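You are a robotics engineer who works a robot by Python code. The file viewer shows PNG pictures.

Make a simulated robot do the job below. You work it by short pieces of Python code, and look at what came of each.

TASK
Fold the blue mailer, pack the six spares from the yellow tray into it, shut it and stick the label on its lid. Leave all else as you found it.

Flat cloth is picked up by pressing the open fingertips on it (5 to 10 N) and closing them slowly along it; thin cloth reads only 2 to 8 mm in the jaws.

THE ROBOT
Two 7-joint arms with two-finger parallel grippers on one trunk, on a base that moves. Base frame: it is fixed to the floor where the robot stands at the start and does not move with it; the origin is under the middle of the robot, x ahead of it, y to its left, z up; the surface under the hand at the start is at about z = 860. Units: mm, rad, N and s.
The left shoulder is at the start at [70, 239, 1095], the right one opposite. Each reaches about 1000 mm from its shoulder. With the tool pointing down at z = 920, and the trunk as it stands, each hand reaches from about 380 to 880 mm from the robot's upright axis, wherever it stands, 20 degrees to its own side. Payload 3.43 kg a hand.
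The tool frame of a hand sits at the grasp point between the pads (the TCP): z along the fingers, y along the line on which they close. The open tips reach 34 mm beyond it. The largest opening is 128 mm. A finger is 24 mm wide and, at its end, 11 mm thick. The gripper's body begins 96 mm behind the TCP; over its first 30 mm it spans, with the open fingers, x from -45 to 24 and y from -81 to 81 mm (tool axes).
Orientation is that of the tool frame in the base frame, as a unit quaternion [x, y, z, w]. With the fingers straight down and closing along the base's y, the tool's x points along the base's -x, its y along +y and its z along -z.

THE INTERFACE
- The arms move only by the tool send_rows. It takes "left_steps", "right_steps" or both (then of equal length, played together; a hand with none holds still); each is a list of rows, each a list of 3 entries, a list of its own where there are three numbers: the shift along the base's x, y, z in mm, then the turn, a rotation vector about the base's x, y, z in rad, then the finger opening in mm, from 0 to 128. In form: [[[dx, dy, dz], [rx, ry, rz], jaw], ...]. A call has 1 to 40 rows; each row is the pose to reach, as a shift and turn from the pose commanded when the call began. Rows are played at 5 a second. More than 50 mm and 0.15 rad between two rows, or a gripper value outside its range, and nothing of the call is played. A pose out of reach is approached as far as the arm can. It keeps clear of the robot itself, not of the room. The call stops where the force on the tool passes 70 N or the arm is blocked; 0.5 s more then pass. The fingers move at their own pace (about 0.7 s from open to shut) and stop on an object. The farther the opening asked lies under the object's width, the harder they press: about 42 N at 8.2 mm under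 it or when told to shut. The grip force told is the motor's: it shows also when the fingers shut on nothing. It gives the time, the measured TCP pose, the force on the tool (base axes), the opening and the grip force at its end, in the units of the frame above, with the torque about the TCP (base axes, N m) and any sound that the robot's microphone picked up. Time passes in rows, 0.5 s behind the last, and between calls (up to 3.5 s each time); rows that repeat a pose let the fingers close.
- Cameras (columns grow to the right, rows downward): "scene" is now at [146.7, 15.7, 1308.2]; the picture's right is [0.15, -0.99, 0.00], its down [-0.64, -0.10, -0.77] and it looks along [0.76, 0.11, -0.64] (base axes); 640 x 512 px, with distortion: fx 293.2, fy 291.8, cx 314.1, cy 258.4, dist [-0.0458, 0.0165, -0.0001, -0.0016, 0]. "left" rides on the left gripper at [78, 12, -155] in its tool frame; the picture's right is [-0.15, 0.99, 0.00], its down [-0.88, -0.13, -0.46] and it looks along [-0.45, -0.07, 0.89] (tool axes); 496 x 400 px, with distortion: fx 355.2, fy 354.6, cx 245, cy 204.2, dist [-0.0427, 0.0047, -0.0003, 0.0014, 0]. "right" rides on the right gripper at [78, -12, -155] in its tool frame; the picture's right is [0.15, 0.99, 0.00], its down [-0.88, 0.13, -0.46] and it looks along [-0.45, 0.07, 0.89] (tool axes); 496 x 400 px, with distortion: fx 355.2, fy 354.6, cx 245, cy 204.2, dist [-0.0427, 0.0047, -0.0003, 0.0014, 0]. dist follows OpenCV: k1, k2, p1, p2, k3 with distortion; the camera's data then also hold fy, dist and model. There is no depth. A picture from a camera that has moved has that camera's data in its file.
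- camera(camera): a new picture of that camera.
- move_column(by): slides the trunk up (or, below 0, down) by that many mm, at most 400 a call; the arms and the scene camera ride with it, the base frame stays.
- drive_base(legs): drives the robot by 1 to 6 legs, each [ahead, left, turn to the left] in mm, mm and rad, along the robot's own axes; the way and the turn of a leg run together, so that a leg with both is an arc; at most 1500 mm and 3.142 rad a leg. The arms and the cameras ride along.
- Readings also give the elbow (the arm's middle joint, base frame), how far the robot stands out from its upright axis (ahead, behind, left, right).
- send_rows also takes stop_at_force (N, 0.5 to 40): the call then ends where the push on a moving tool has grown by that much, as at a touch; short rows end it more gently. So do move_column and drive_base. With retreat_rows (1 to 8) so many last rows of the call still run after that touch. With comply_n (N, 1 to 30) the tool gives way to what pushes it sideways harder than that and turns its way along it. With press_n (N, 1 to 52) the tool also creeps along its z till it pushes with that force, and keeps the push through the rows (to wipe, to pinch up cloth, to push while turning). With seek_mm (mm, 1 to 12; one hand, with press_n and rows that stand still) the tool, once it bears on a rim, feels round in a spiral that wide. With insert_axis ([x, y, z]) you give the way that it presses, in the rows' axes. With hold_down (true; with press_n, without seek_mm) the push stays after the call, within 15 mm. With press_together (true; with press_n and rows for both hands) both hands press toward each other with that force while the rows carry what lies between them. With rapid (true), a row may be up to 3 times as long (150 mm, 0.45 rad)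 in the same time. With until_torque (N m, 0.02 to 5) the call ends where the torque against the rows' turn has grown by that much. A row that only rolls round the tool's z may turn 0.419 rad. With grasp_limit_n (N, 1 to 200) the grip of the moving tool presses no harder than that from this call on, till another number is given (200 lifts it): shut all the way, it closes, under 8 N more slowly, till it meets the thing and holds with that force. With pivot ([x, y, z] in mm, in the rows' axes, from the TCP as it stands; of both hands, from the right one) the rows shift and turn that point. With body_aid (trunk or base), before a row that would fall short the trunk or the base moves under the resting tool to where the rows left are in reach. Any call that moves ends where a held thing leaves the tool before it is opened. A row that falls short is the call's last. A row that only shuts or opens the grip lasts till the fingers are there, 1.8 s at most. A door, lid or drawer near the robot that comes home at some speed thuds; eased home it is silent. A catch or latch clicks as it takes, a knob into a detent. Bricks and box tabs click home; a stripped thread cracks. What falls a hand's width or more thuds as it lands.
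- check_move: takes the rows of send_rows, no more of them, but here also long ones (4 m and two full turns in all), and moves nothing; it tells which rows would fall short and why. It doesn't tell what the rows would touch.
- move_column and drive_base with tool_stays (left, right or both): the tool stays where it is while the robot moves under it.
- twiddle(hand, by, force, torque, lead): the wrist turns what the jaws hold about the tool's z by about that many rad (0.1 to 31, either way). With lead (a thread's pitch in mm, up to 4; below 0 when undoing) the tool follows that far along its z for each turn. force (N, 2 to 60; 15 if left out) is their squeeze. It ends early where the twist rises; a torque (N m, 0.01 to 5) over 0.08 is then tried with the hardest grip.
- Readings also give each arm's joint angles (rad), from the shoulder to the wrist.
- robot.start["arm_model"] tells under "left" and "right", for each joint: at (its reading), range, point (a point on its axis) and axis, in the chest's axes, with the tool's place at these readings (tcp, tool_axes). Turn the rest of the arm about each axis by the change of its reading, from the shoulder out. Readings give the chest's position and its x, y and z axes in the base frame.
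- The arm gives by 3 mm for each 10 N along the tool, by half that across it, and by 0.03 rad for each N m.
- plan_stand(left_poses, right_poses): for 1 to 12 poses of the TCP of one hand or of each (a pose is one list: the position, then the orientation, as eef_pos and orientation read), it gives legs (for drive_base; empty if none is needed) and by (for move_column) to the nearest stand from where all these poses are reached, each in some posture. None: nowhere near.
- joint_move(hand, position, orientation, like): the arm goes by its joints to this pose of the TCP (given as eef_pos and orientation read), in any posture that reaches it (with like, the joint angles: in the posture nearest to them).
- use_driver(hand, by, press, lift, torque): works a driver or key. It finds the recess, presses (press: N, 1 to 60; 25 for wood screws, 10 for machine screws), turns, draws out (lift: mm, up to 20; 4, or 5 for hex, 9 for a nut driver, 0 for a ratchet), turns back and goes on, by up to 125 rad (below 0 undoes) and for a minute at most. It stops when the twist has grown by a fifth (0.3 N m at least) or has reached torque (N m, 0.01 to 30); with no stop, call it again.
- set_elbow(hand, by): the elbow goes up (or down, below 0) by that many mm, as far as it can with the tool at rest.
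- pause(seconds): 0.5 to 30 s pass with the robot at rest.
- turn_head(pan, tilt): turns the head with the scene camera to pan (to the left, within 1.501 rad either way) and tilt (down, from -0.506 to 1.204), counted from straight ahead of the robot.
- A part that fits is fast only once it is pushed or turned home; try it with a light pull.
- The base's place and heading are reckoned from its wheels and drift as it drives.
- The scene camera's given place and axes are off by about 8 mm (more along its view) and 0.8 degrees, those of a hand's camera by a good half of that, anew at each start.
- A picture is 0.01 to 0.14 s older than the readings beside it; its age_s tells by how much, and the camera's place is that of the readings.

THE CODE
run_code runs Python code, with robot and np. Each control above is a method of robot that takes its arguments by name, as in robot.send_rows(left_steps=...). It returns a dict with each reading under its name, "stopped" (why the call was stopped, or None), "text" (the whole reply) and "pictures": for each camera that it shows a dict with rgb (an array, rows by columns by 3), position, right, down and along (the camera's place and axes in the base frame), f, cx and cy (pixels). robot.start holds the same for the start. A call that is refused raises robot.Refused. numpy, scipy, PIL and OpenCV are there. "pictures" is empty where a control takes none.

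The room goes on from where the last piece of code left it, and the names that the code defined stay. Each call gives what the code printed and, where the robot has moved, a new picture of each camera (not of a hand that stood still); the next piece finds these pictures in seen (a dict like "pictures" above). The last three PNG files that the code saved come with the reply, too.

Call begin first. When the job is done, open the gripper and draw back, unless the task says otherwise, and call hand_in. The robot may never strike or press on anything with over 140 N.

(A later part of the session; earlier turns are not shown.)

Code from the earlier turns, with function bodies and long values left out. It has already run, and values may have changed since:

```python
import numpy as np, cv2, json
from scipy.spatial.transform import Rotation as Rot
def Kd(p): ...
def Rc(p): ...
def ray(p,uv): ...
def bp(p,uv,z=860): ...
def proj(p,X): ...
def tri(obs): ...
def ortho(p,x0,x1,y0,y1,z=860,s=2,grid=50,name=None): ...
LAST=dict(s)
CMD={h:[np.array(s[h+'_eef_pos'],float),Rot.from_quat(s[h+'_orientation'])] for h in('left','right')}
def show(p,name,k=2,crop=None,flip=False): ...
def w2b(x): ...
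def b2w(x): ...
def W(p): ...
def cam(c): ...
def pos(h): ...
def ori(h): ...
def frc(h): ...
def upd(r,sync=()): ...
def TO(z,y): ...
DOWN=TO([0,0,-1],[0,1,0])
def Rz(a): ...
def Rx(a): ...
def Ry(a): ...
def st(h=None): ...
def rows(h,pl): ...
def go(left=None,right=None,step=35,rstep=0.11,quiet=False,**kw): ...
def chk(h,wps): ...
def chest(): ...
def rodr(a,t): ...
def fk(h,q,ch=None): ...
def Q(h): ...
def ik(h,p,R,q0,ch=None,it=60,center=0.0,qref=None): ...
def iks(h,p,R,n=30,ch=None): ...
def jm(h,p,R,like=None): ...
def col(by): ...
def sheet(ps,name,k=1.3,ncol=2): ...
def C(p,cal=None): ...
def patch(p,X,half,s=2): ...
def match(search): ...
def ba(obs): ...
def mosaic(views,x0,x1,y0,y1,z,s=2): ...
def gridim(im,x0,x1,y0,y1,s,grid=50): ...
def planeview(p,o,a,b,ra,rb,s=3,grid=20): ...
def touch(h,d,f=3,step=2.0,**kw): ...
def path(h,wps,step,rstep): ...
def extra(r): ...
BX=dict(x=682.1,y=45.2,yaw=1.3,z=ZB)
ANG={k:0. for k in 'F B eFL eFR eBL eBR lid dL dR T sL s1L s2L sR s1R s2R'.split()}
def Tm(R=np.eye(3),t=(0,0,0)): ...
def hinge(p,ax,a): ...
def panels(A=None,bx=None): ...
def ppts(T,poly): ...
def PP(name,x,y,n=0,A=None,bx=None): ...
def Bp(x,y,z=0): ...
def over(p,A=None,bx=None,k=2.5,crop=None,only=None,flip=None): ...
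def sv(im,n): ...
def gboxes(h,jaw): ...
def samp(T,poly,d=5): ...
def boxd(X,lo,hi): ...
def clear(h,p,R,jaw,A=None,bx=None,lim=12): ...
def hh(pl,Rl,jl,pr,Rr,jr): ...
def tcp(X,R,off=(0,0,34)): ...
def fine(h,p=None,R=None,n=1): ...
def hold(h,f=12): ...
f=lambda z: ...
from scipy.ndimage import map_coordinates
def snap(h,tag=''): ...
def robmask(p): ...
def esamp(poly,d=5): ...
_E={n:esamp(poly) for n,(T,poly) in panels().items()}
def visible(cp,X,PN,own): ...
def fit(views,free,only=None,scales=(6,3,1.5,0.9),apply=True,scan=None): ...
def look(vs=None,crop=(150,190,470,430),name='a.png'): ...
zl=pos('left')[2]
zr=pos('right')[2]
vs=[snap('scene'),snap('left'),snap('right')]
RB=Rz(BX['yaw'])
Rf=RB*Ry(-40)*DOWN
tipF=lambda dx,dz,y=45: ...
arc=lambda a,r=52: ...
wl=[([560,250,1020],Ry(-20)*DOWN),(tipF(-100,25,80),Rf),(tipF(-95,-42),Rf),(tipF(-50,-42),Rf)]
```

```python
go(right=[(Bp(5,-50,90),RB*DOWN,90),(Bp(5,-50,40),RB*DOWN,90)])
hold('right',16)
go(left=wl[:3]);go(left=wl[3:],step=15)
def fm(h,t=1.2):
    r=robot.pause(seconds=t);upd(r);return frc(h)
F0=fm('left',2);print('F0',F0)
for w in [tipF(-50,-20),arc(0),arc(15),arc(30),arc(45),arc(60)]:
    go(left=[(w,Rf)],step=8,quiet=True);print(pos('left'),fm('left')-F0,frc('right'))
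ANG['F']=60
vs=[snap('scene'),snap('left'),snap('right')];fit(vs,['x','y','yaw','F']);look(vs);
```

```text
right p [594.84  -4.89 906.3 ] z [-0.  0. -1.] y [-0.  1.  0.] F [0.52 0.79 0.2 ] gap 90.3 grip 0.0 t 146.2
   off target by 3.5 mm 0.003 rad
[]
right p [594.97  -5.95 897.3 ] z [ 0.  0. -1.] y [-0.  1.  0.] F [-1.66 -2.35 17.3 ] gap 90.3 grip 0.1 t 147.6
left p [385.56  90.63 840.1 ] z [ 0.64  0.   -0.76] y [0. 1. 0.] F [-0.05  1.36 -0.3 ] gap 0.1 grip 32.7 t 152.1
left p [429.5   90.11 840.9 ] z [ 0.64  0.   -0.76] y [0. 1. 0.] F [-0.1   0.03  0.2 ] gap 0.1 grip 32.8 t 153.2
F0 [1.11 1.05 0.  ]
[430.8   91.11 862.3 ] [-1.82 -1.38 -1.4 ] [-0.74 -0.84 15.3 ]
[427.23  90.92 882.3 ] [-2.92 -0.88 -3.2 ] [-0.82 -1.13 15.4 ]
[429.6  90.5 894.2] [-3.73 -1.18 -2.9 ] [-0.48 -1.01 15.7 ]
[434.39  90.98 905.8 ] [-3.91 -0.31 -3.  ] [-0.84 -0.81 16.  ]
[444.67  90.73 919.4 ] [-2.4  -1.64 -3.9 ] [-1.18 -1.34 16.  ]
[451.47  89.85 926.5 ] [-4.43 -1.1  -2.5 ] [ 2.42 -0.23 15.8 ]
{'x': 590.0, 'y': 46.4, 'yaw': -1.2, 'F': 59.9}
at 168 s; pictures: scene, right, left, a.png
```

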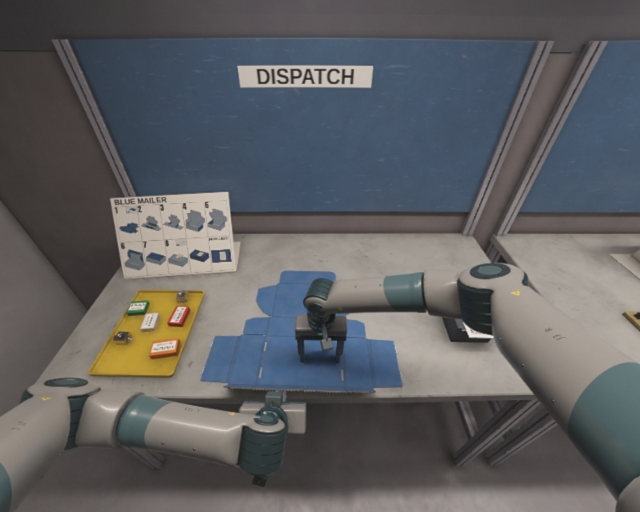

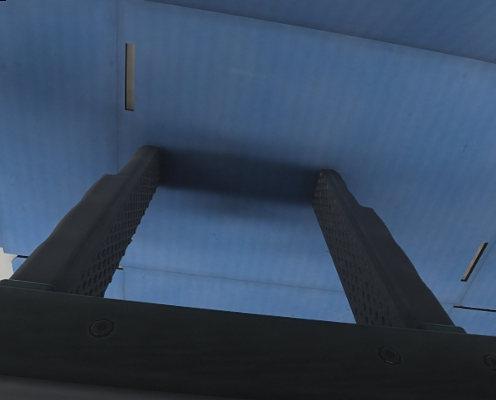

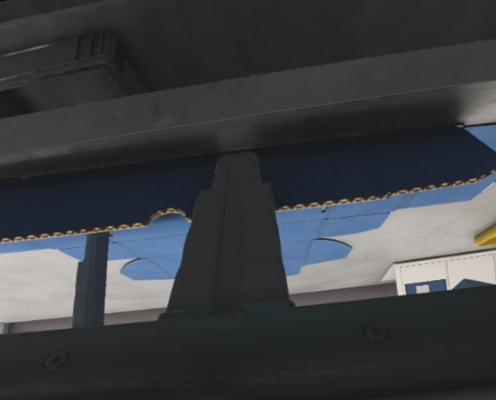

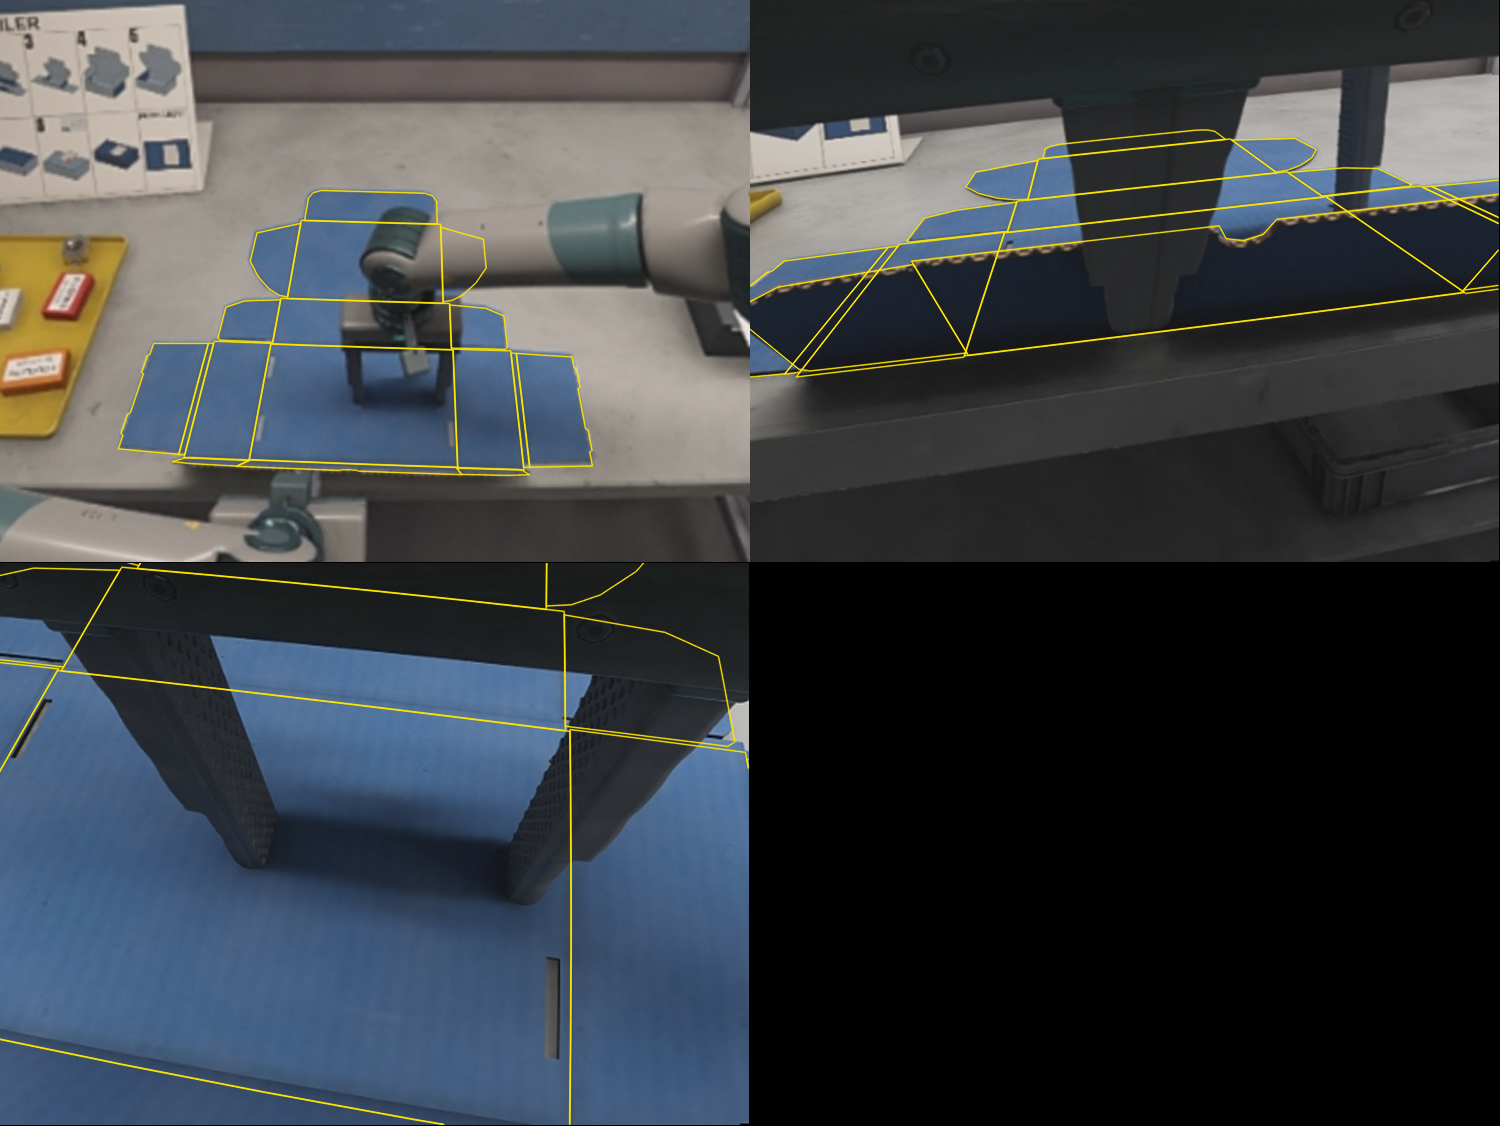

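```python
RB=Rz(BX['yaw']);ex=RB.apply([1,0,0]);Rf=RB*Ry(-40)*DOWN
go(left=[(tipF(-52,10),Rf),(tipF(-70,-12),Rf)],step=10)
print(fm('left'))
vs=[snap('scene'),snap('left'),snap('right')]
def scan(vs,k,rng,only):
    best=[]
    for a in rng:
        tot=0
        PN=panels({k:a})
        for v in vs:
            cp=C(v)
            if '_G' not in v:
                im=np.log(v['rgb'].astype('f4')+8);ch=[cv2.GaussianBlur(c,(0,0),1.3) for c in(im.mean(2)*0.7,im[...,2]-im[...,0])]
                v['_G']=[(cv2.Sobel(c,cv2.CV_32F,1,0)*1.3/8,cv2.Sobel(c,cv2.CV_32F,0,1)*1.3/8) for c in ch];v['_rm']=robmask(v)
            rm=v['_rm']
            for n in only:
                T=PN[n][0];e=_E[n];X=ppts(T,e[:,:2]);c=(X-cp['position'])@Rc(cp).T;uv=proj(cp,X).reshape(-1,2)
                ok=(c[:,2]>30)&(np.hypot(c[:,0],c[:,1])<1.6*c[:,2])&(uv[:,0]>3)&(uv[:,1]>3)&(uv[:,0]<rm.shape[1]-4)&(uv[:,1]<rm.shape[0]-4)
                ok[ok]=rm[uv[ok,1].astype(int),uv[ok,0].astype(int)]==0
                if ok.any(): ok[ok]=visible(cp,X[ok],PN,n)
                if not ok.any(): continue
                t=proj(cp,ppts(T,e[ok,:2]+e[ok,2:])).reshape(-1,2)-uv[ok];L=np.linalg.norm(t,axis=1);t/=L[:,None]+1e-9;co=[uv[ok,1],uv[ok,0]]
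                g=sum((map_coordinates(gx,co,order=1)*t[:,1]-map_coordinates(gy,co,order=1)*t[:,0])**2 for gx,gy in v['_G'])
                tot+=((np.tanh(np.sqrt(g)/0.1)-0.15)*np.minimum(L,1)).sum()
        best.append(tot)
    best=np.array(best);a=float(list(rng)[best.argmax()]);ANG[k]=a;print(k,a,'score',round(best.max(),1),'median',round(np.median(best),1));return a
scan(vs,'F',np.arange(0,70,1),['F','eFL','eFR']);look(vs);
```

```text
left p [410.34  94.69 871.6 ] z [ 0.65 -0.01 -0.76] y [ 0.02  1.   -0.  ] F [ 1.16 -0.31 -1.1 ] gap 0.1 grip 32.9 t 170.0
[ 0.15  0.17 -0.2 ]
F 33.0 score 100.4 median 46.2
at 171 s; pictures: scene, left, a.png
```

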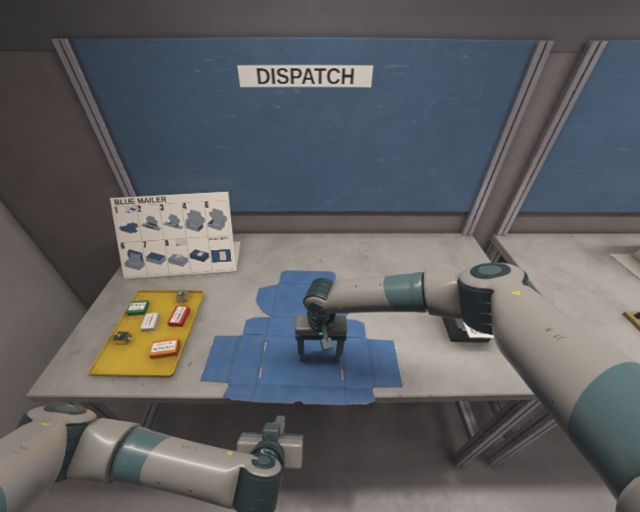

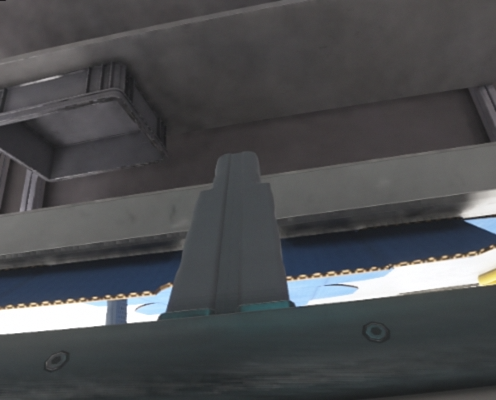

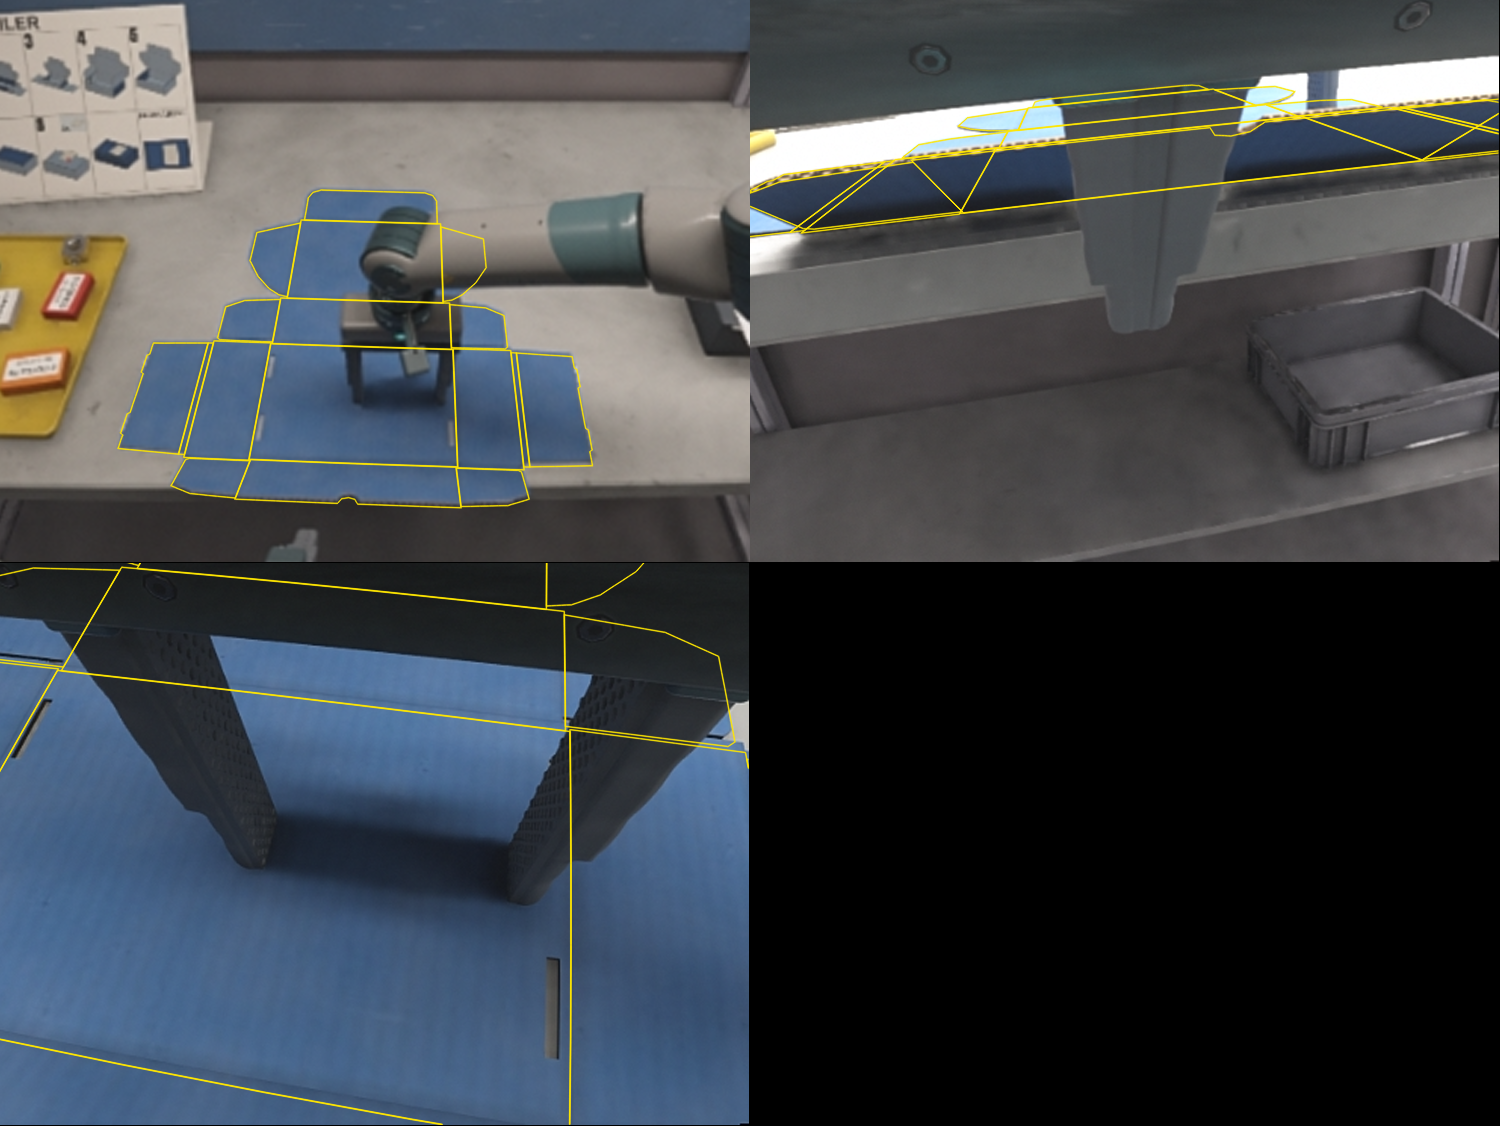

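```python
CMD['right']=[pos('right'),ori('right')]
go(right=[(pos('right')+[0,0,15],),(Bp(15,-15,48),RB*DOWN,110),(Bp(15,-15,38),)],step=15)
hold('right',22)
tipF=lambda dx,dz,y=26:tcp(Bp(-79+dx,y,dz),Rf,(-12,0,34))
arc=lambda a,r=56:tipF(-r*np.cos(np.radians(a)),r*np.sin(np.radians(a)))
print(hh(arc(140),Rf,0,pos('right'),ori('right'),110))
go(left=[(arc(0),Rf)],step=10,quiet=True)
for a0,a1 in((0,60),(60,80),(80,95),(95,113)):
    go(left=[(arc(a),Rf) for a in np.linspace(a0,a1,5)[1:]],step=8,quiet=True);print(a1,pos('left'),frc('left'),frc('right'))
ANG['F']=115
vs=[snap('scene'),snap('left'),snap('right')];fit(vs,['x','y','yaw','F'])
go(left=[(arc(a),Rf) for a in np.linspace(113,30,8)[1:]],step=10,quiet=True)
vs2=[snap('scene'),snap('left'),snap('right')];scan(vs2,'F',np.arange(40,115,1),['F','eFL','eFR']);look(vs2);
```

```text
right p [602.99  29.27 896.5 ] z [-0.  0. -1.] y [0.01 1.   0.  ] F [-1.91 -1.35 11.9 ] gap 110.1 grip 0.1 t 172.7
   off target by 5.5 mm 0.012 rad
[]
right p [602.99  29.27 896.4 ] z [-0.01  0.   -1.  ] y [0.01 1.   0.  ] F [-3.79 -3.75 21.7 ] gap 110.1 grip 0.1 t 174.1
(23.2, 'side', 'cam')
60 [450.56  75.51 930.2 ] [-3.54  0.32 -1.6 ] [-3.48 -2.59 20.7 ]
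80 [466.3   74.01 937.2 ] [-4.54 -0.34 -0.6 ] [-3.24 -0.9  20.7 ]
95 [483.08  73.69 938.  ] [-3.65  0.66  0.4 ] [-2.5  -1.61 21.1 ]
113 [498.91  74.86 936.2 ] [-3.58 -1.01  1.7 ] [-2.19 -2.   20.4 ]
{'x': 591.2, 'y': 47.7, 'yaw': -1.2, 'F': 108.3}
F 69.0 score 104.7 median 39.6
at 185 s; pictures: scene, right, left, a.png
```

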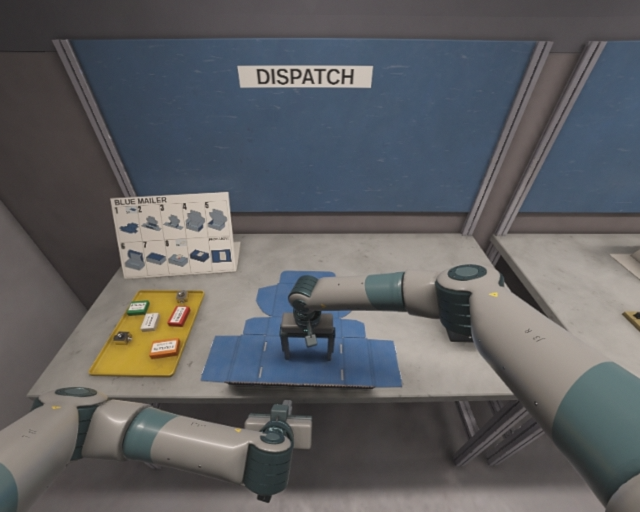

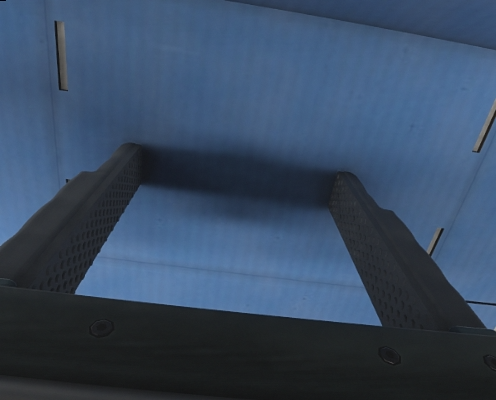

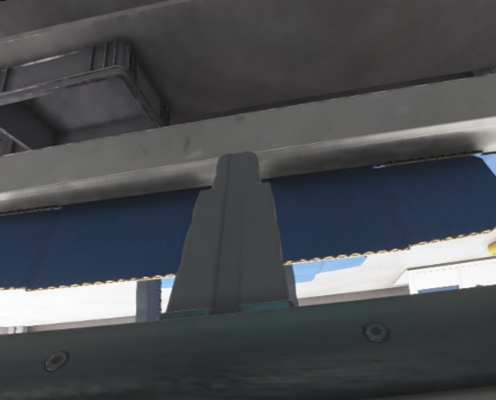

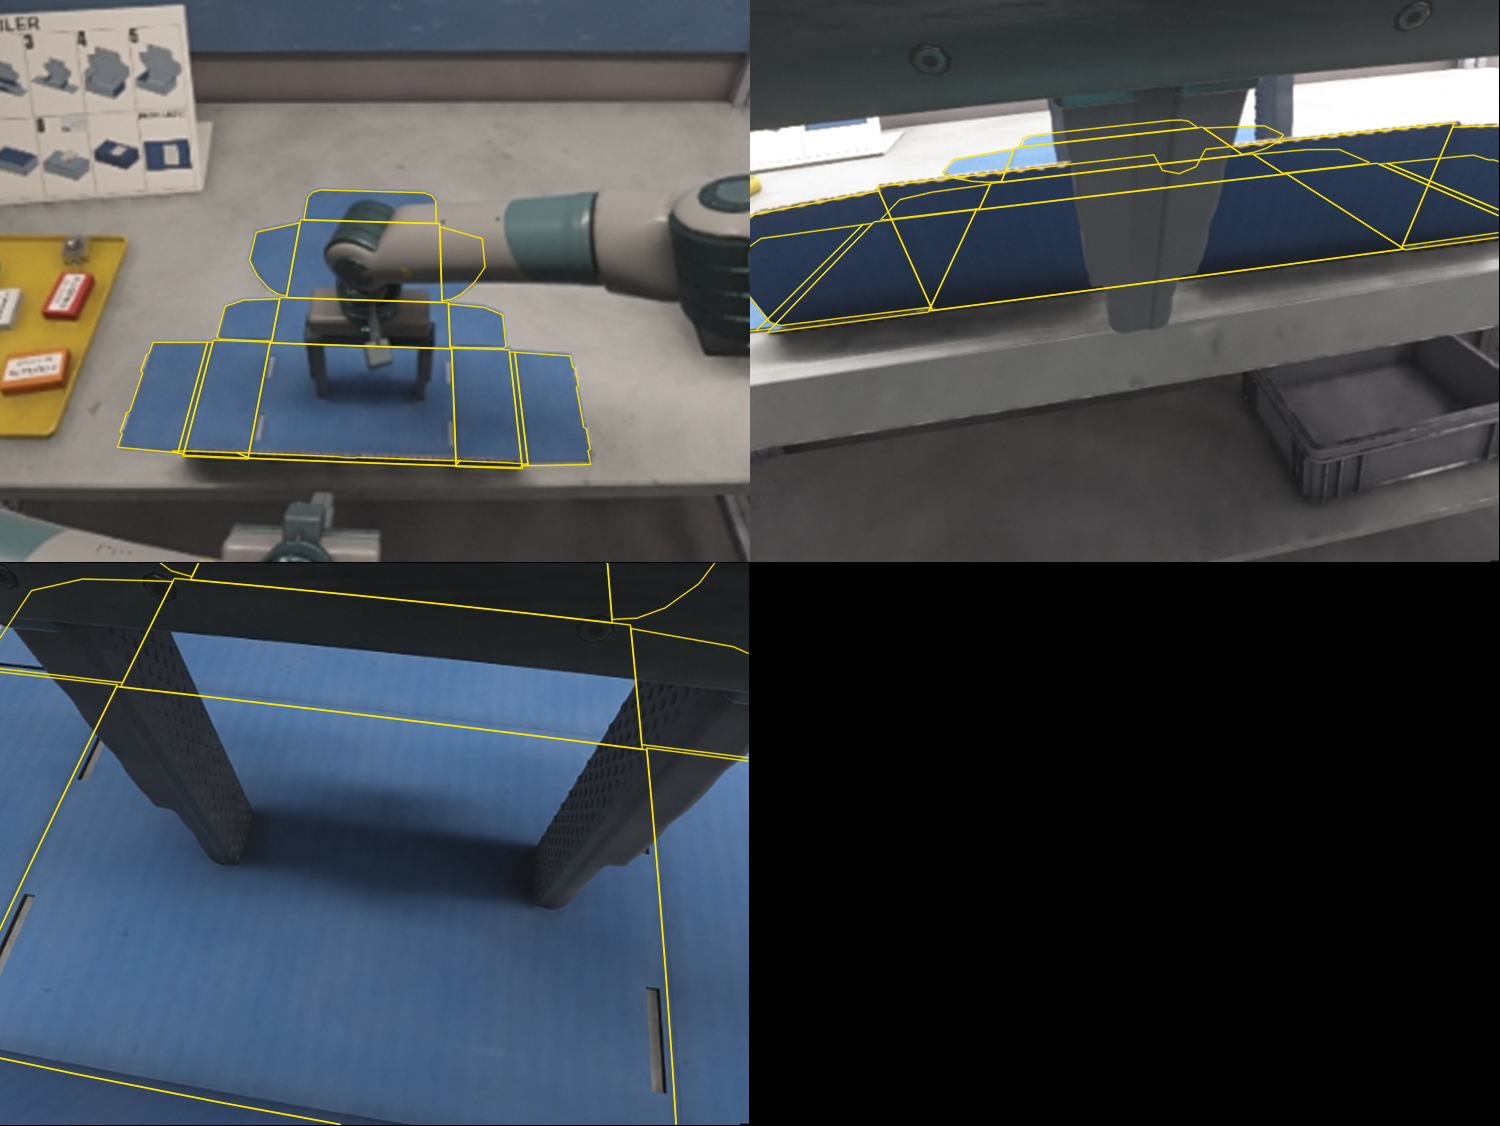

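```python
RB=Rz(BX['yaw']);Rf=RB*Ry(-40)*DOWN
tipF=lambda dx,dz,y=26:tcp(Bp(-79+dx,y,dz),Rf,(-12,0,34))
go(left=[(arc(a),Rf) for a in np.linspace(30,134,12)[1:]],step=10,quiet=True);st()
ANG['F']=130
vs=[snap('scene'),snap('left'),snap('right')];scan(vs,'F',np.arange(110,150,1),['F','eFL','eFR']);look(vs,name='b.png')
go(left=[(arc(a),Rf) for a in np.linspace(134,50,9)[1:]],step=10,quiet=True)
vs2=[snap('scene'),snap('left'),snap('right')];scan(vs2,'F',np.arange(60,115,1),['F','eFL','eFR']);look(vs2);
```

```text
left p [518.28  75.7  925.7 ] z [ 0.65 -0.01 -0.76] y [0.02 1.   0.  ] F [-2.81 -0.08  4.9 ] gap 0.1 grip 32.4 t 187.2
right p [603.45  29.45 896.4 ] z [-0.  0. -1.] y [0.01 1.   0.  ] F [-3.14 -2.06 23.9 ] gap 110.1 grip 0.1 t 187.2
F 132.0 score 90.8 median 58.8
F 84.0 score 110.9 median 62.1
at 191 s; pictures: scene, left, b.png, a.png
```

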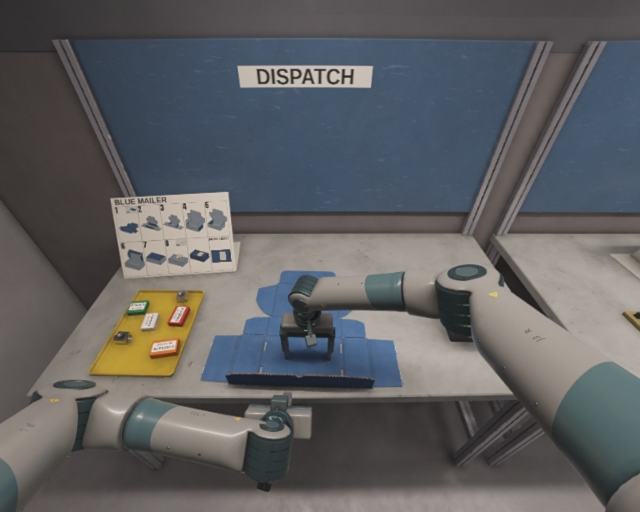

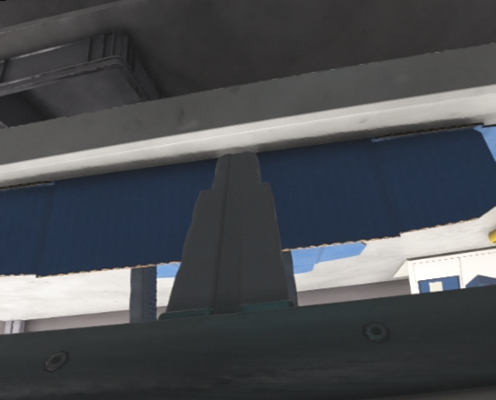

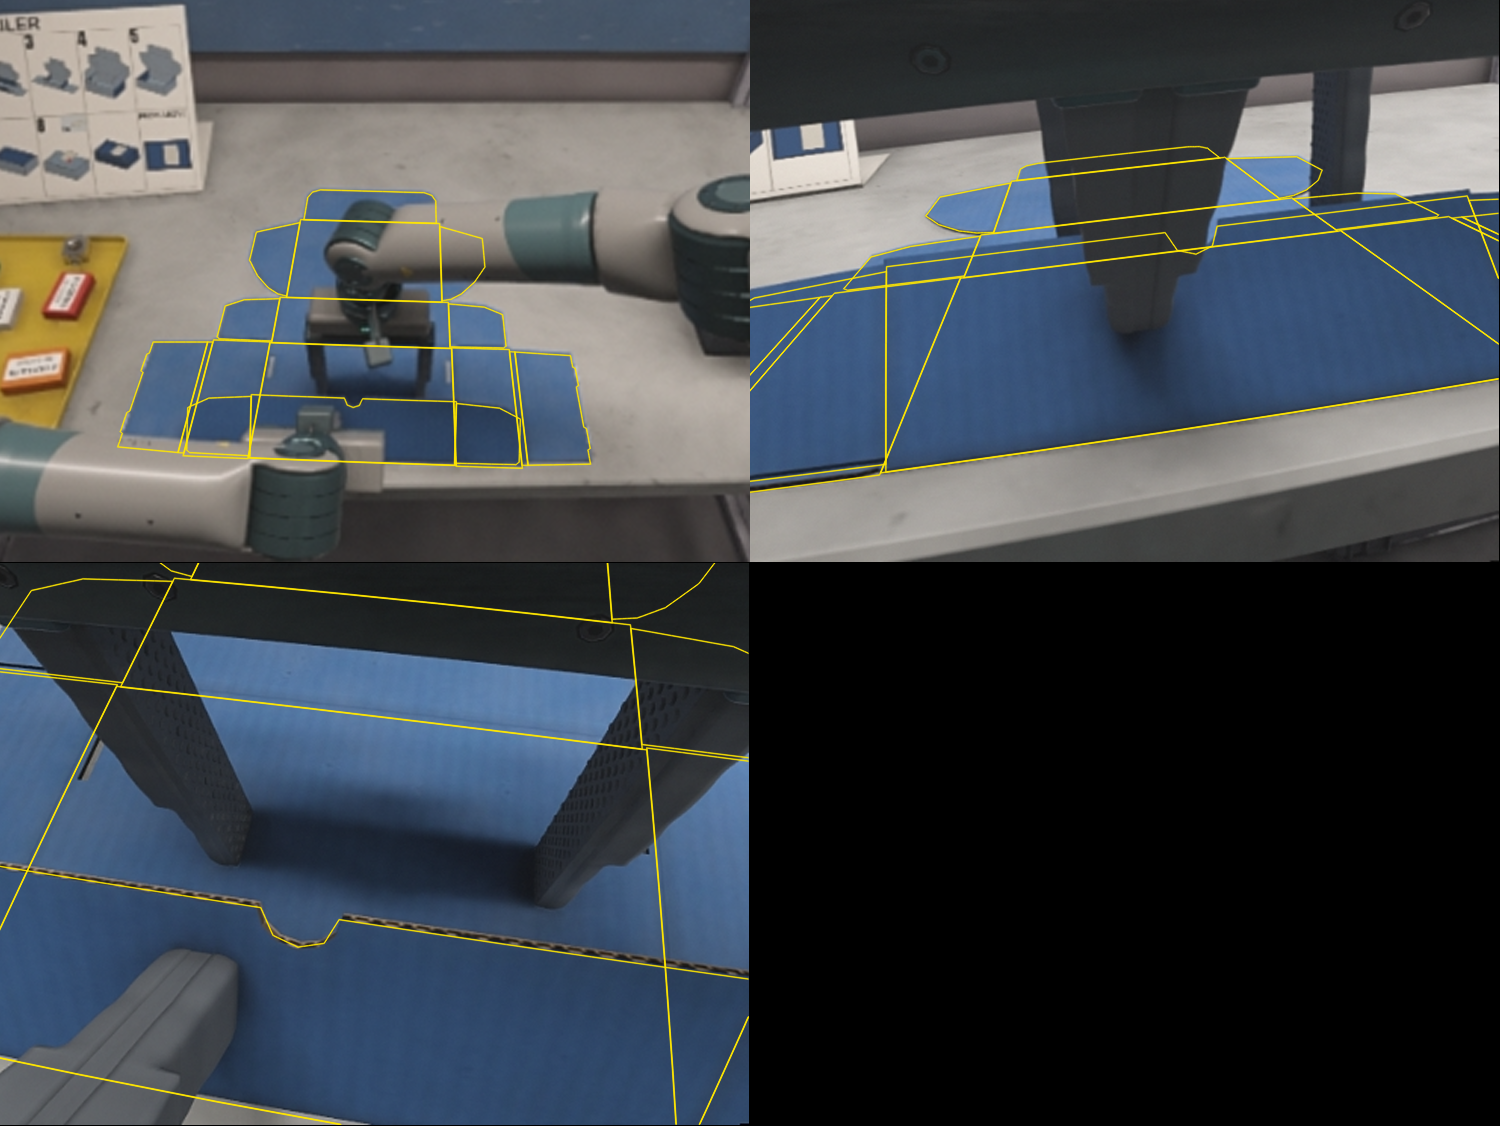

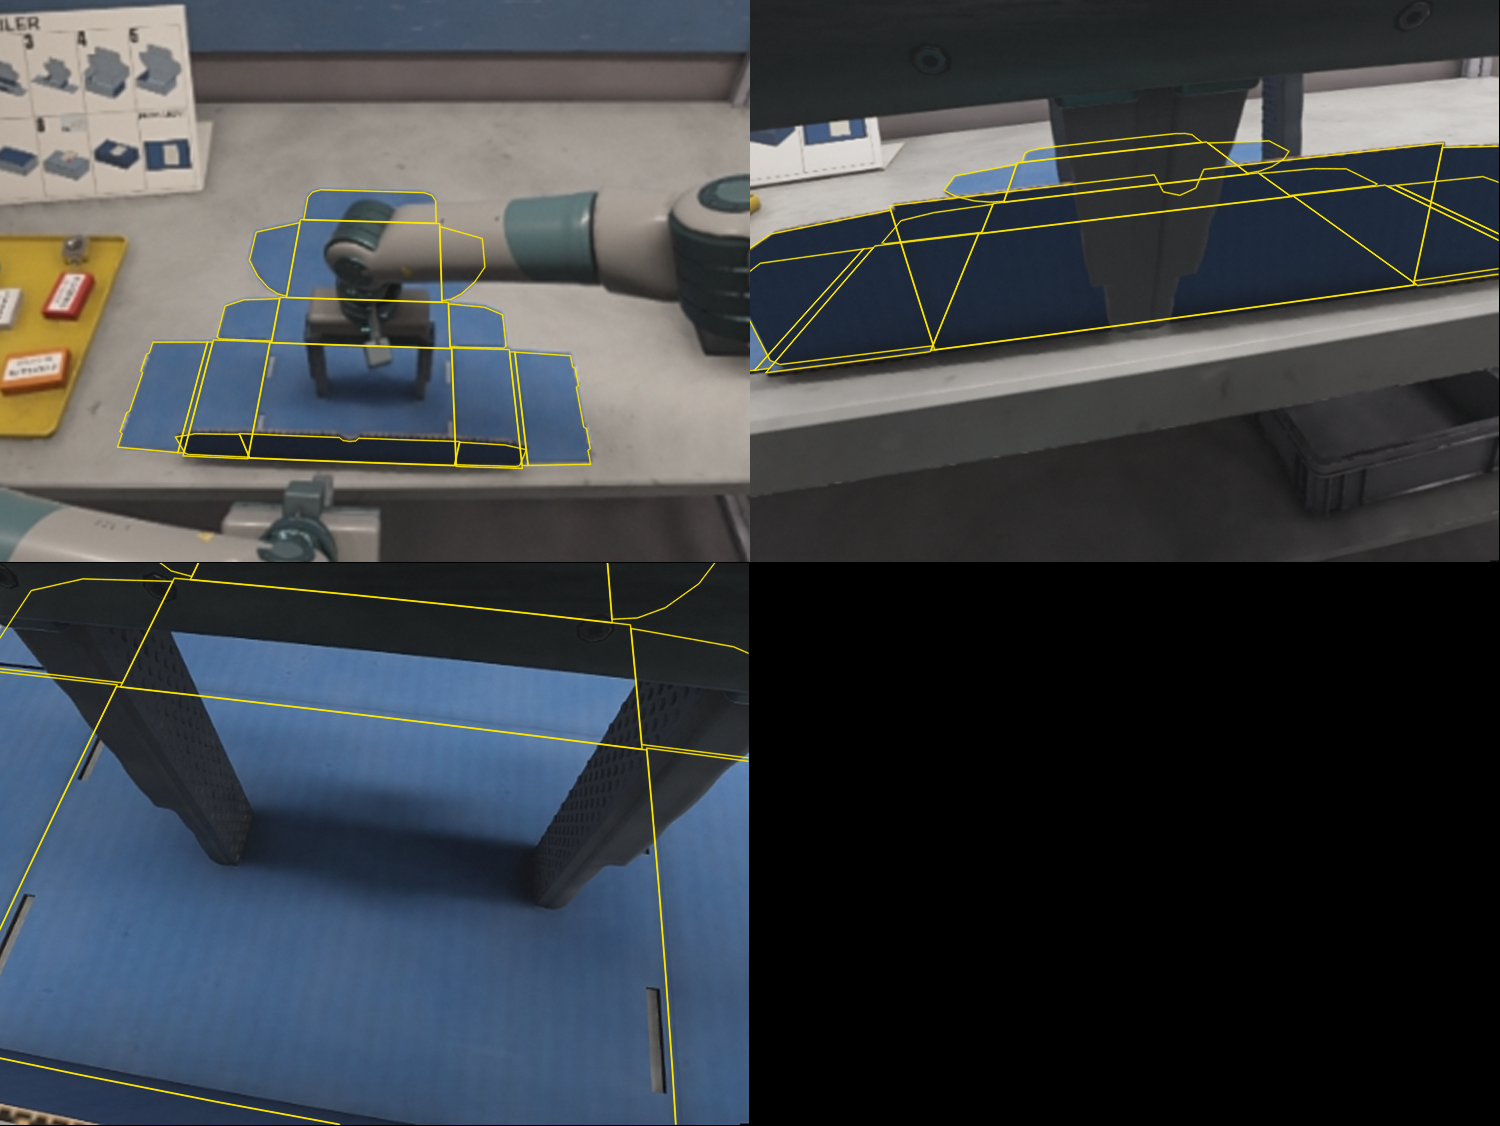

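```python
def sync(h): CMD[h]=[pos(h),ori(h)]
def unhold(h,dz=25):
    sync(h);go(**{h:[(pos(h)+[0,0,dz],)]},quiet=True);upd(robot.pause(seconds=0.5));sync(h)
go(left=[(tipF(-70,60),Rf),(tipF(-50,120,150),Rf),([560,330,1060],DOWN)])
unhold('right',40);go(right=[([600,-100,1060],DOWN)])
def chs(dx=0,z=None,dy=0):
    t,R=chest();t=t+[dx,dy,0]
    if z is not None:t[2]=z
    return t,R
def SIDE(h,slope=22,yaw=0,roll=0):
    g=1 if h=='left' else -1
    R=Rz(BX['yaw']+yaw)*Rx(-g*(90-slope))*Rz(g*90)*DOWN
    return R*Rot.from_rotvec([0,0,np.radians(roll)])
for dx,z in((80,1250),(100,1300),(130,1300)):
    ch=chs(dx,z);print('---',dx,z)
    for nm,h,X,R in(('under','left',Bp(79+110,85,25),SIDE('left')),('90','left',Bp(79+14,85,110),SIDE('left',10,-8)),('136','left',Bp(10,85,90),SIDE('left',22,-8)),('front','right',Bp(-79,0,25),Rz(-90)*DOWN),('frontup','right',Bp(-79,0,100),Rz(-90)*DOWN),('wing','right',Bp(0,-235,0),Rx(20)*Rz(-90)*DOWN)):
        o=iks(h,tcp(X,R),R,n=14,ch=ch);print(nm,[(round(a[0],2),a[1],a[2].round()) for a in o[:2]])
```

```text
left p [ 559.15  332.01 1061.4 ] z [ 0.   -0.01 -1.  ] y [ 0.01  1.   -0.01] F [0.08 0.29 0.1 ] gap 0.1 grip 32.8 t 194.5
right p [ 598.4  -100.41 1060.7 ] z [-0.  0. -1.] y [-0.  1.  0.] F [ 0.35  0.53 -0.7 ] gap 110.1 grip 0.1 t 198.0
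--- 80 1250
under [(np.float64(0.85), array([ 1.07,  0.64, -1.31,  1.03, -0.64,  1.15, -1.68]), array([ 475.,  469., 1082.])), (np.float64(0.63), array([ 0.84,  0.51, -0.7 ,  1.03, -1.14,  1.38, -1.49]), array([ 454.,  432., 1012.]))]
90 [(np.float64(0.73), array([ 0.86,  0.76, -0.96,  1.36, -0.67,  1.28, -1.55]), array([ 414.,  514., 1048.])), (np.float64(0.58), array([ 0.7 ,  0.64, -0.6 ,  1.36, -0.93,  1.43, -1.4 ]), array([402., 480., 996.]))]
136 [(np.float64(0.77), array([ 0.76,  0.92, -0.94,  1.75, -0.9 ,  1.11, -1.34]), array([ 360.,  565., 1061.])), (np.float64(0.65), array([ 0.53,  0.74, -0.51,  1.75,  2.  , -1.36,  1.96]), array([343., 519., 984.]))]
front [(np.float64(0.47), array([ 1.78,  0.07, -2.06,  2.01, -1.58,  1.06,  0.33]), array([ 575., -239., 1323.])), (np.float64(0.33), array([ 1.28,  0.18, -1.53,  2.01, -1.83,  1.68,  0.24]), array([ 562., -284., 1130.]))]
frontup [(np.float64(0.47), array([ 1.87,  0.11, -1.93,  2.04, -1.44,  1.15,  0.27]), array([ 565., -257., 1366.])), (np.float64(0.3), array([ 1.42,  0.17, -1.47,  2.04, -1.66,  1.71,  0.29]), array([ 576., -280., 1191.]))]
wing [(np.float64(0.45), array([ 1.55,  0.92, -1.93,  2.06, -1.61,  0.93, -0.47]), array([ 436., -560., 1232.])), (np.float64(0.45), array([ 1.02,  0.92, -1.24,  2.06, -1.74,  1.32, -0.51]), array([ 399., -561., 1111.]))]
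--- 100 1300
under [(np.float64(0.86), array([ 0.97,  0.62, -1.25,  1.01, -0.68,  1.15, -1.74]), array([ 479.,  465., 1101.])), (np.float64(0.66), array([ 0.77,  0.51, -0.71,  1.01, -1.14,  1.35, -1.57]), array([ 457.,  430., 1040.]))]
90 [(np.float64(0.62), array([ 0.64,  0.66, -0.67,  1.35, -0.89,  1.39, -1.52]), array([ 403.,  486., 1035.])), (np.float64(0.45), array([ 0.55,  0.52, -0.37,  1.35,  2.02, -1.56,  1.74]), array([395., 442., 993.]))]
136 [(np.float64(0.78), array([ 0.65,  0.91, -0.92,  1.74, -0.94,  1.09, -1.42]), array([ 360.,  562., 1087.])), (np.float64(0.68), array([ 0.44,  0.74, -0.52,  1.74,  1.98, -1.33,  1.87]), array([ 337.,  518., 1017.]))]
front [(np.float64(0.45), array([ 1.66,  0.05, -2.09,  2.02, -1.72,  1.07,  0.41]), array([ 601., -232., 1324.])), (np.float64(0.33), array([ 1.17,  0.18, -1.57,  2.02, -1.95,  1.68,  0.25]), array([ 566., -284., 1135.]))]
frontup [(np.float64(0.43), array([ 1.85,  0.06, -2.04,  2.08, -1.54,  1.04,  0.38]), array([ 589., -234., 1402.])), (np.float64(0.31), array([ 1.33,  0.17, -1.52,  2.08, -1.78,  1.69,  0.32]), array([ 588., -279., 1199.]))]
wing [(np.float64(0.45), array([ 1.44,  0.92, -1.95,  2.07, -1.74,  0.87, -0.42]), array([ 453., -560., 1251.])), (np.float64(0.45), array([ 0.92,  0.93, -1.25,  2.07, -1.84,  1.25, -0.52]), array([ 402., -562., 1136.]))]
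--- 130 1300
under [(np.float64(0.93), array([ 0.93,  0.7 , -1.25,  1.17, -0.69,  1.07, -1.7 ]), array([ 487.,  491., 1099.])), (np.float64(0.72), array([ 0.7 ,  0.58, -0.73,  1.17, -1.11,  1.28, -1.52]), array([ 461.,  456., 1033.]))]
90 [(np.float64(0.89), array([ 0.91,  0.87, -1.28,  1.47, -0.46,  1.11, -1.79]), array([ 445.,  547., 1122.])), (np.float64(0.64), array([ 0.55,  0.68, -0.6 ,  1.47, -0.93,  1.37, -1.47]), array([ 406.,  496., 1022.]))]
136 [(np.float64(0.68), array([ 0.38,  0.8 , -0.53,  1.83,  1.99, -1.27,  1.87]), array([ 345.,  536., 1023.])), (np.float64(0.68), array([ 1.1 ,  1.04, -1.62,  1.83, -0.55,  0.8 , -1.73]), array([ 418.,  594., 1188.]))]
front [(np.float64(0.42), array([ 1.65,  0.03, -2.08,  2.09, -1.77,  1.09,  0.52]), array([ 631., -224., 1319.])), (np.float64(0.39), array([ 1.23,  0.16, -1.66,  2.09, -1.93,  1.61,  0.37]), array([ 605., -276., 1156.]))]
frontup [(np.float64(0.36), array([ 1.83,  0.04, -2.02,  2.15, -1.58,  1.06,  0.48]), array([ 620., -226., 1398.])), (np.float64(0.36), array([ 1.45,  0.15, -1.65,  2.15, -1.73,  1.56,  0.44]), array([ 627., -269., 1244.]))]
wing [(np.float64(0.36), array([ 1.41,  0.95, -1.94,  2.15, -1.82,  0.89, -0.35]), array([ 469., -570., 1245.])), (np.float64(0.36), array([ 0.91,  0.97, -1.29,  2.15, -1.87,  1.22, -0.46]), array([ 420., -573., 1142.]))]
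at 198 s; pictures: scene, right, left
```

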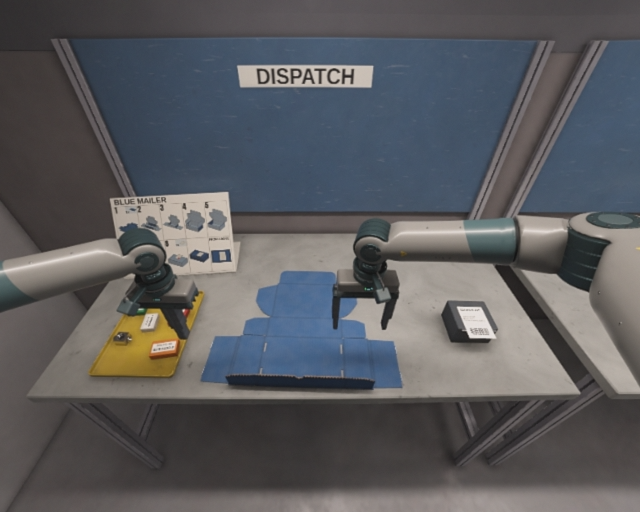

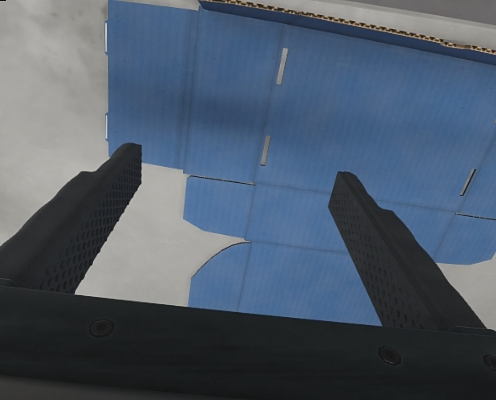

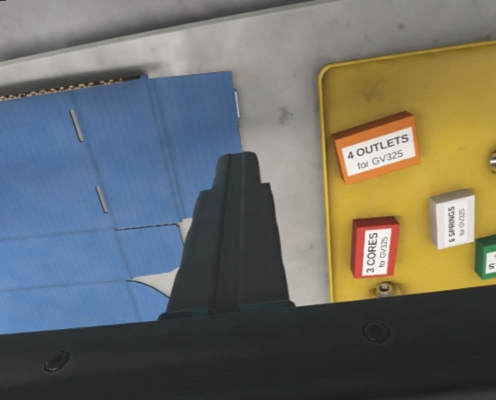

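```python
go(left=[([520,330,1180],DOWN)],right=[([520,-100,1180],DOWN)],quiet=True)
r=robot.drive_base(legs=[[110,0,0]]);upd(r,('left','right'));print(extra(r),LAST['robot x, y, heading'])
col(1300-LAST['chest position'][2])
r=robot.turn_head(pan=0.05,tilt=0.85);upd(r,('left','right'))
go(left=[([600,250,1060],DOWN)],right=[([600,-100,1060],DOWN)])
vs=[snap('scene'),snap('left'),snap('right')];fit(vs,['x','y','yaw','F']);look(vs,crop=(130,150,510,435));
```

```text
[] [107.9, 29.9, 0.263]
[] [111.8, 31.4, 1299.1]
left p [ 598.76  248.32 1059.5 ] z [ 0. -0. -1.] y [ 0.  1. -0.] F [-0.12 -0.07 -0.6 ] gap 0.1 grip 32.3 t 207.3
right p [ 598.58  -99.32 1060.5 ] z [-0.  0. -1.] y [-0.  1.  0.] F [0.3  0.34 0.1 ] gap 110.1 grip 0.1 t 207.3
{'x': 585.8, 'y': 48.5, 'yaw': -1.0, 'F': 92.2}
at 207 s; pictures: scene, left, a.png
```

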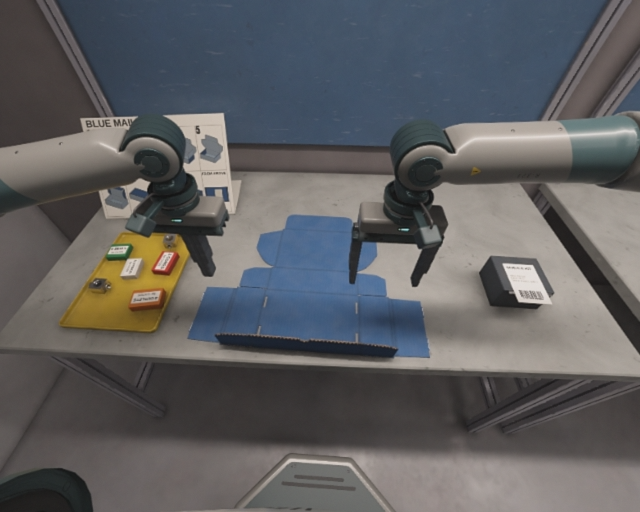

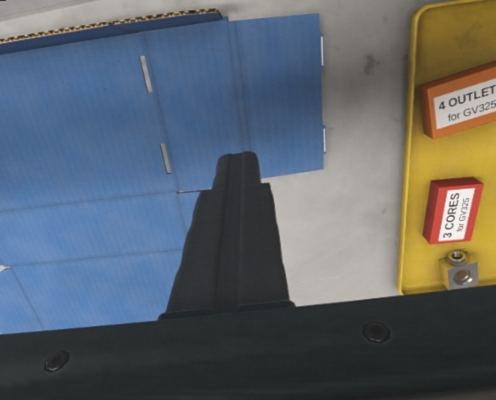

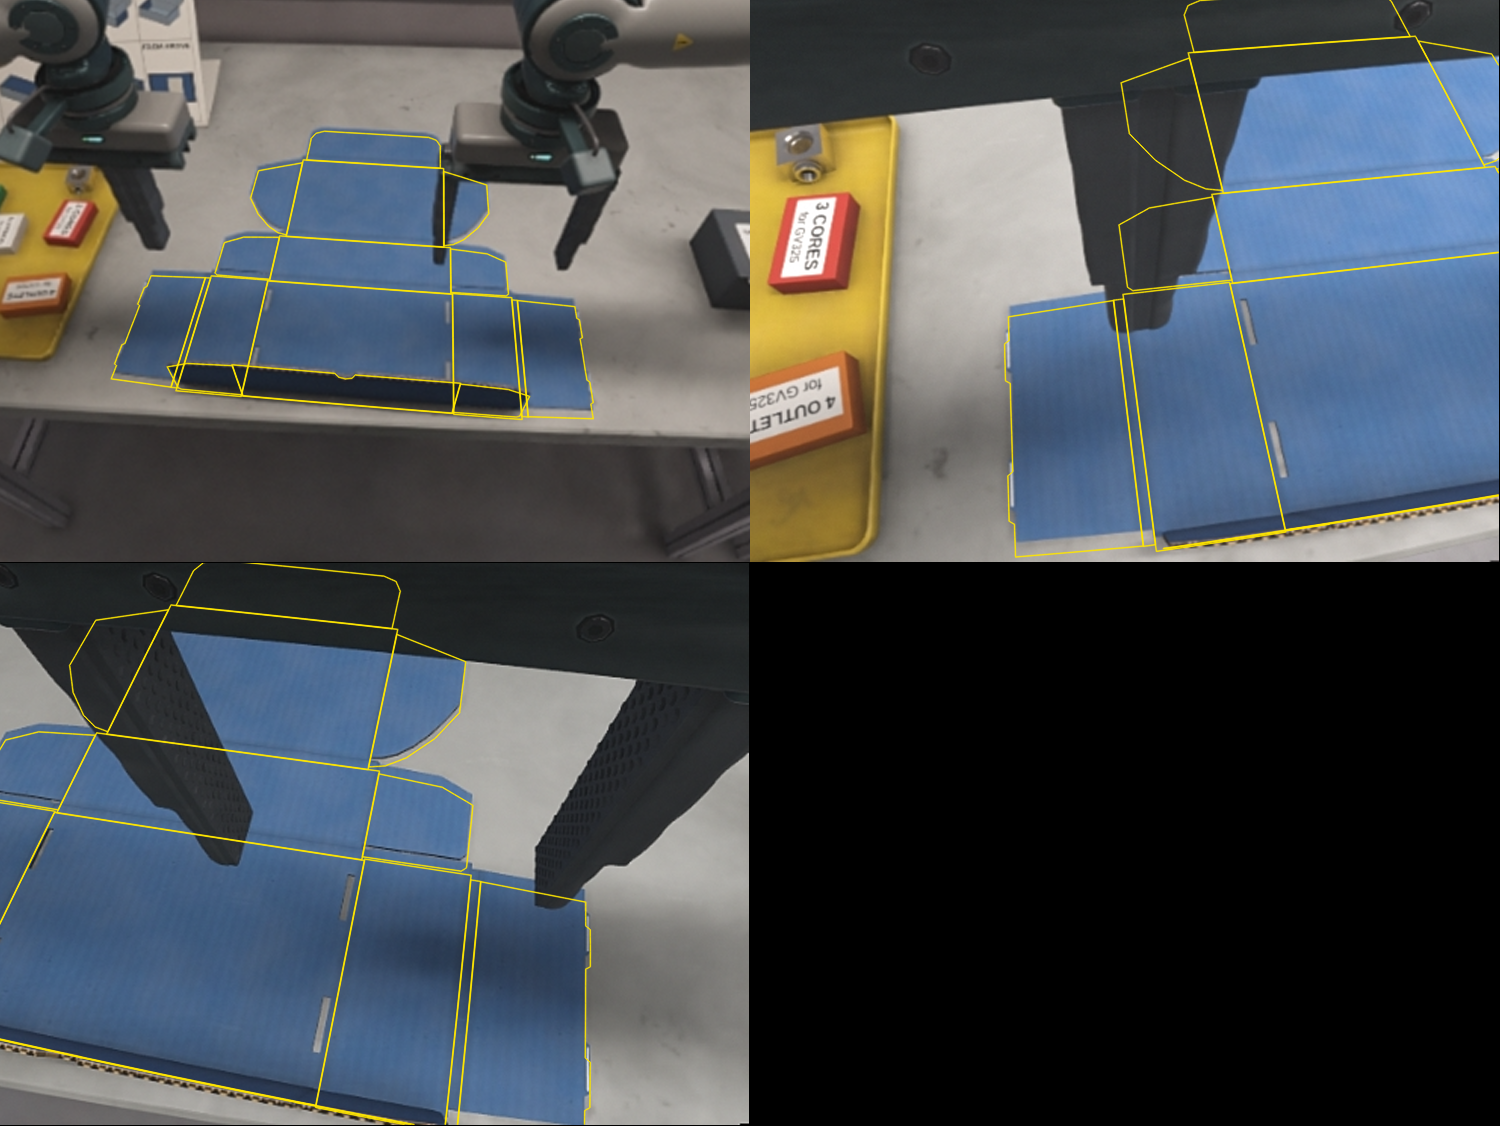

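```python
BX.update(x=592,y=48,yaw=-1.1);ANG['F']=84
FLAT=['base','B','lid','T','eBL','eBR','dL','dR','sL','sR','s2L','s2R']
fit(vs,['x','y','yaw'],only=FLAT,scales=(2.5,1.5,0.9));scan(vs,'F',np.arange(70,100,1),['F','eFL','eFR']);look(vs,crop=(130,150,510,435));
RB=Rz(BX['yaw'])
Rp=RB*Ry(-3)*Rz(-90)*DOWN
gp=PP('F',-79-58,0,-1.5)
chk('right',[(gp+[0,0,90],Rp),(gp,Rp),(gp+[0,0,80],Rp)])
Rs=SIDE('left',24)
chk('left',[(tcp(Bp(150,260,120),Rs),Rs),(tcp(Bp(180,230,18),Rs),Rs),(tcp(Bp(180,80,18),Rs),Rs),(tcp(Bp(130,80,110),Rs),Rs),(tcp(Bp(10,80,90),Rs),Rs)])
```

```text
{'x': 594.4, 'y': 48.2, 'yaw': -0.8}
F 86.0 score 179.9 median 110.9
every row is in reach
every row is in reach
at 207 s; pictures: scene, a.png
```

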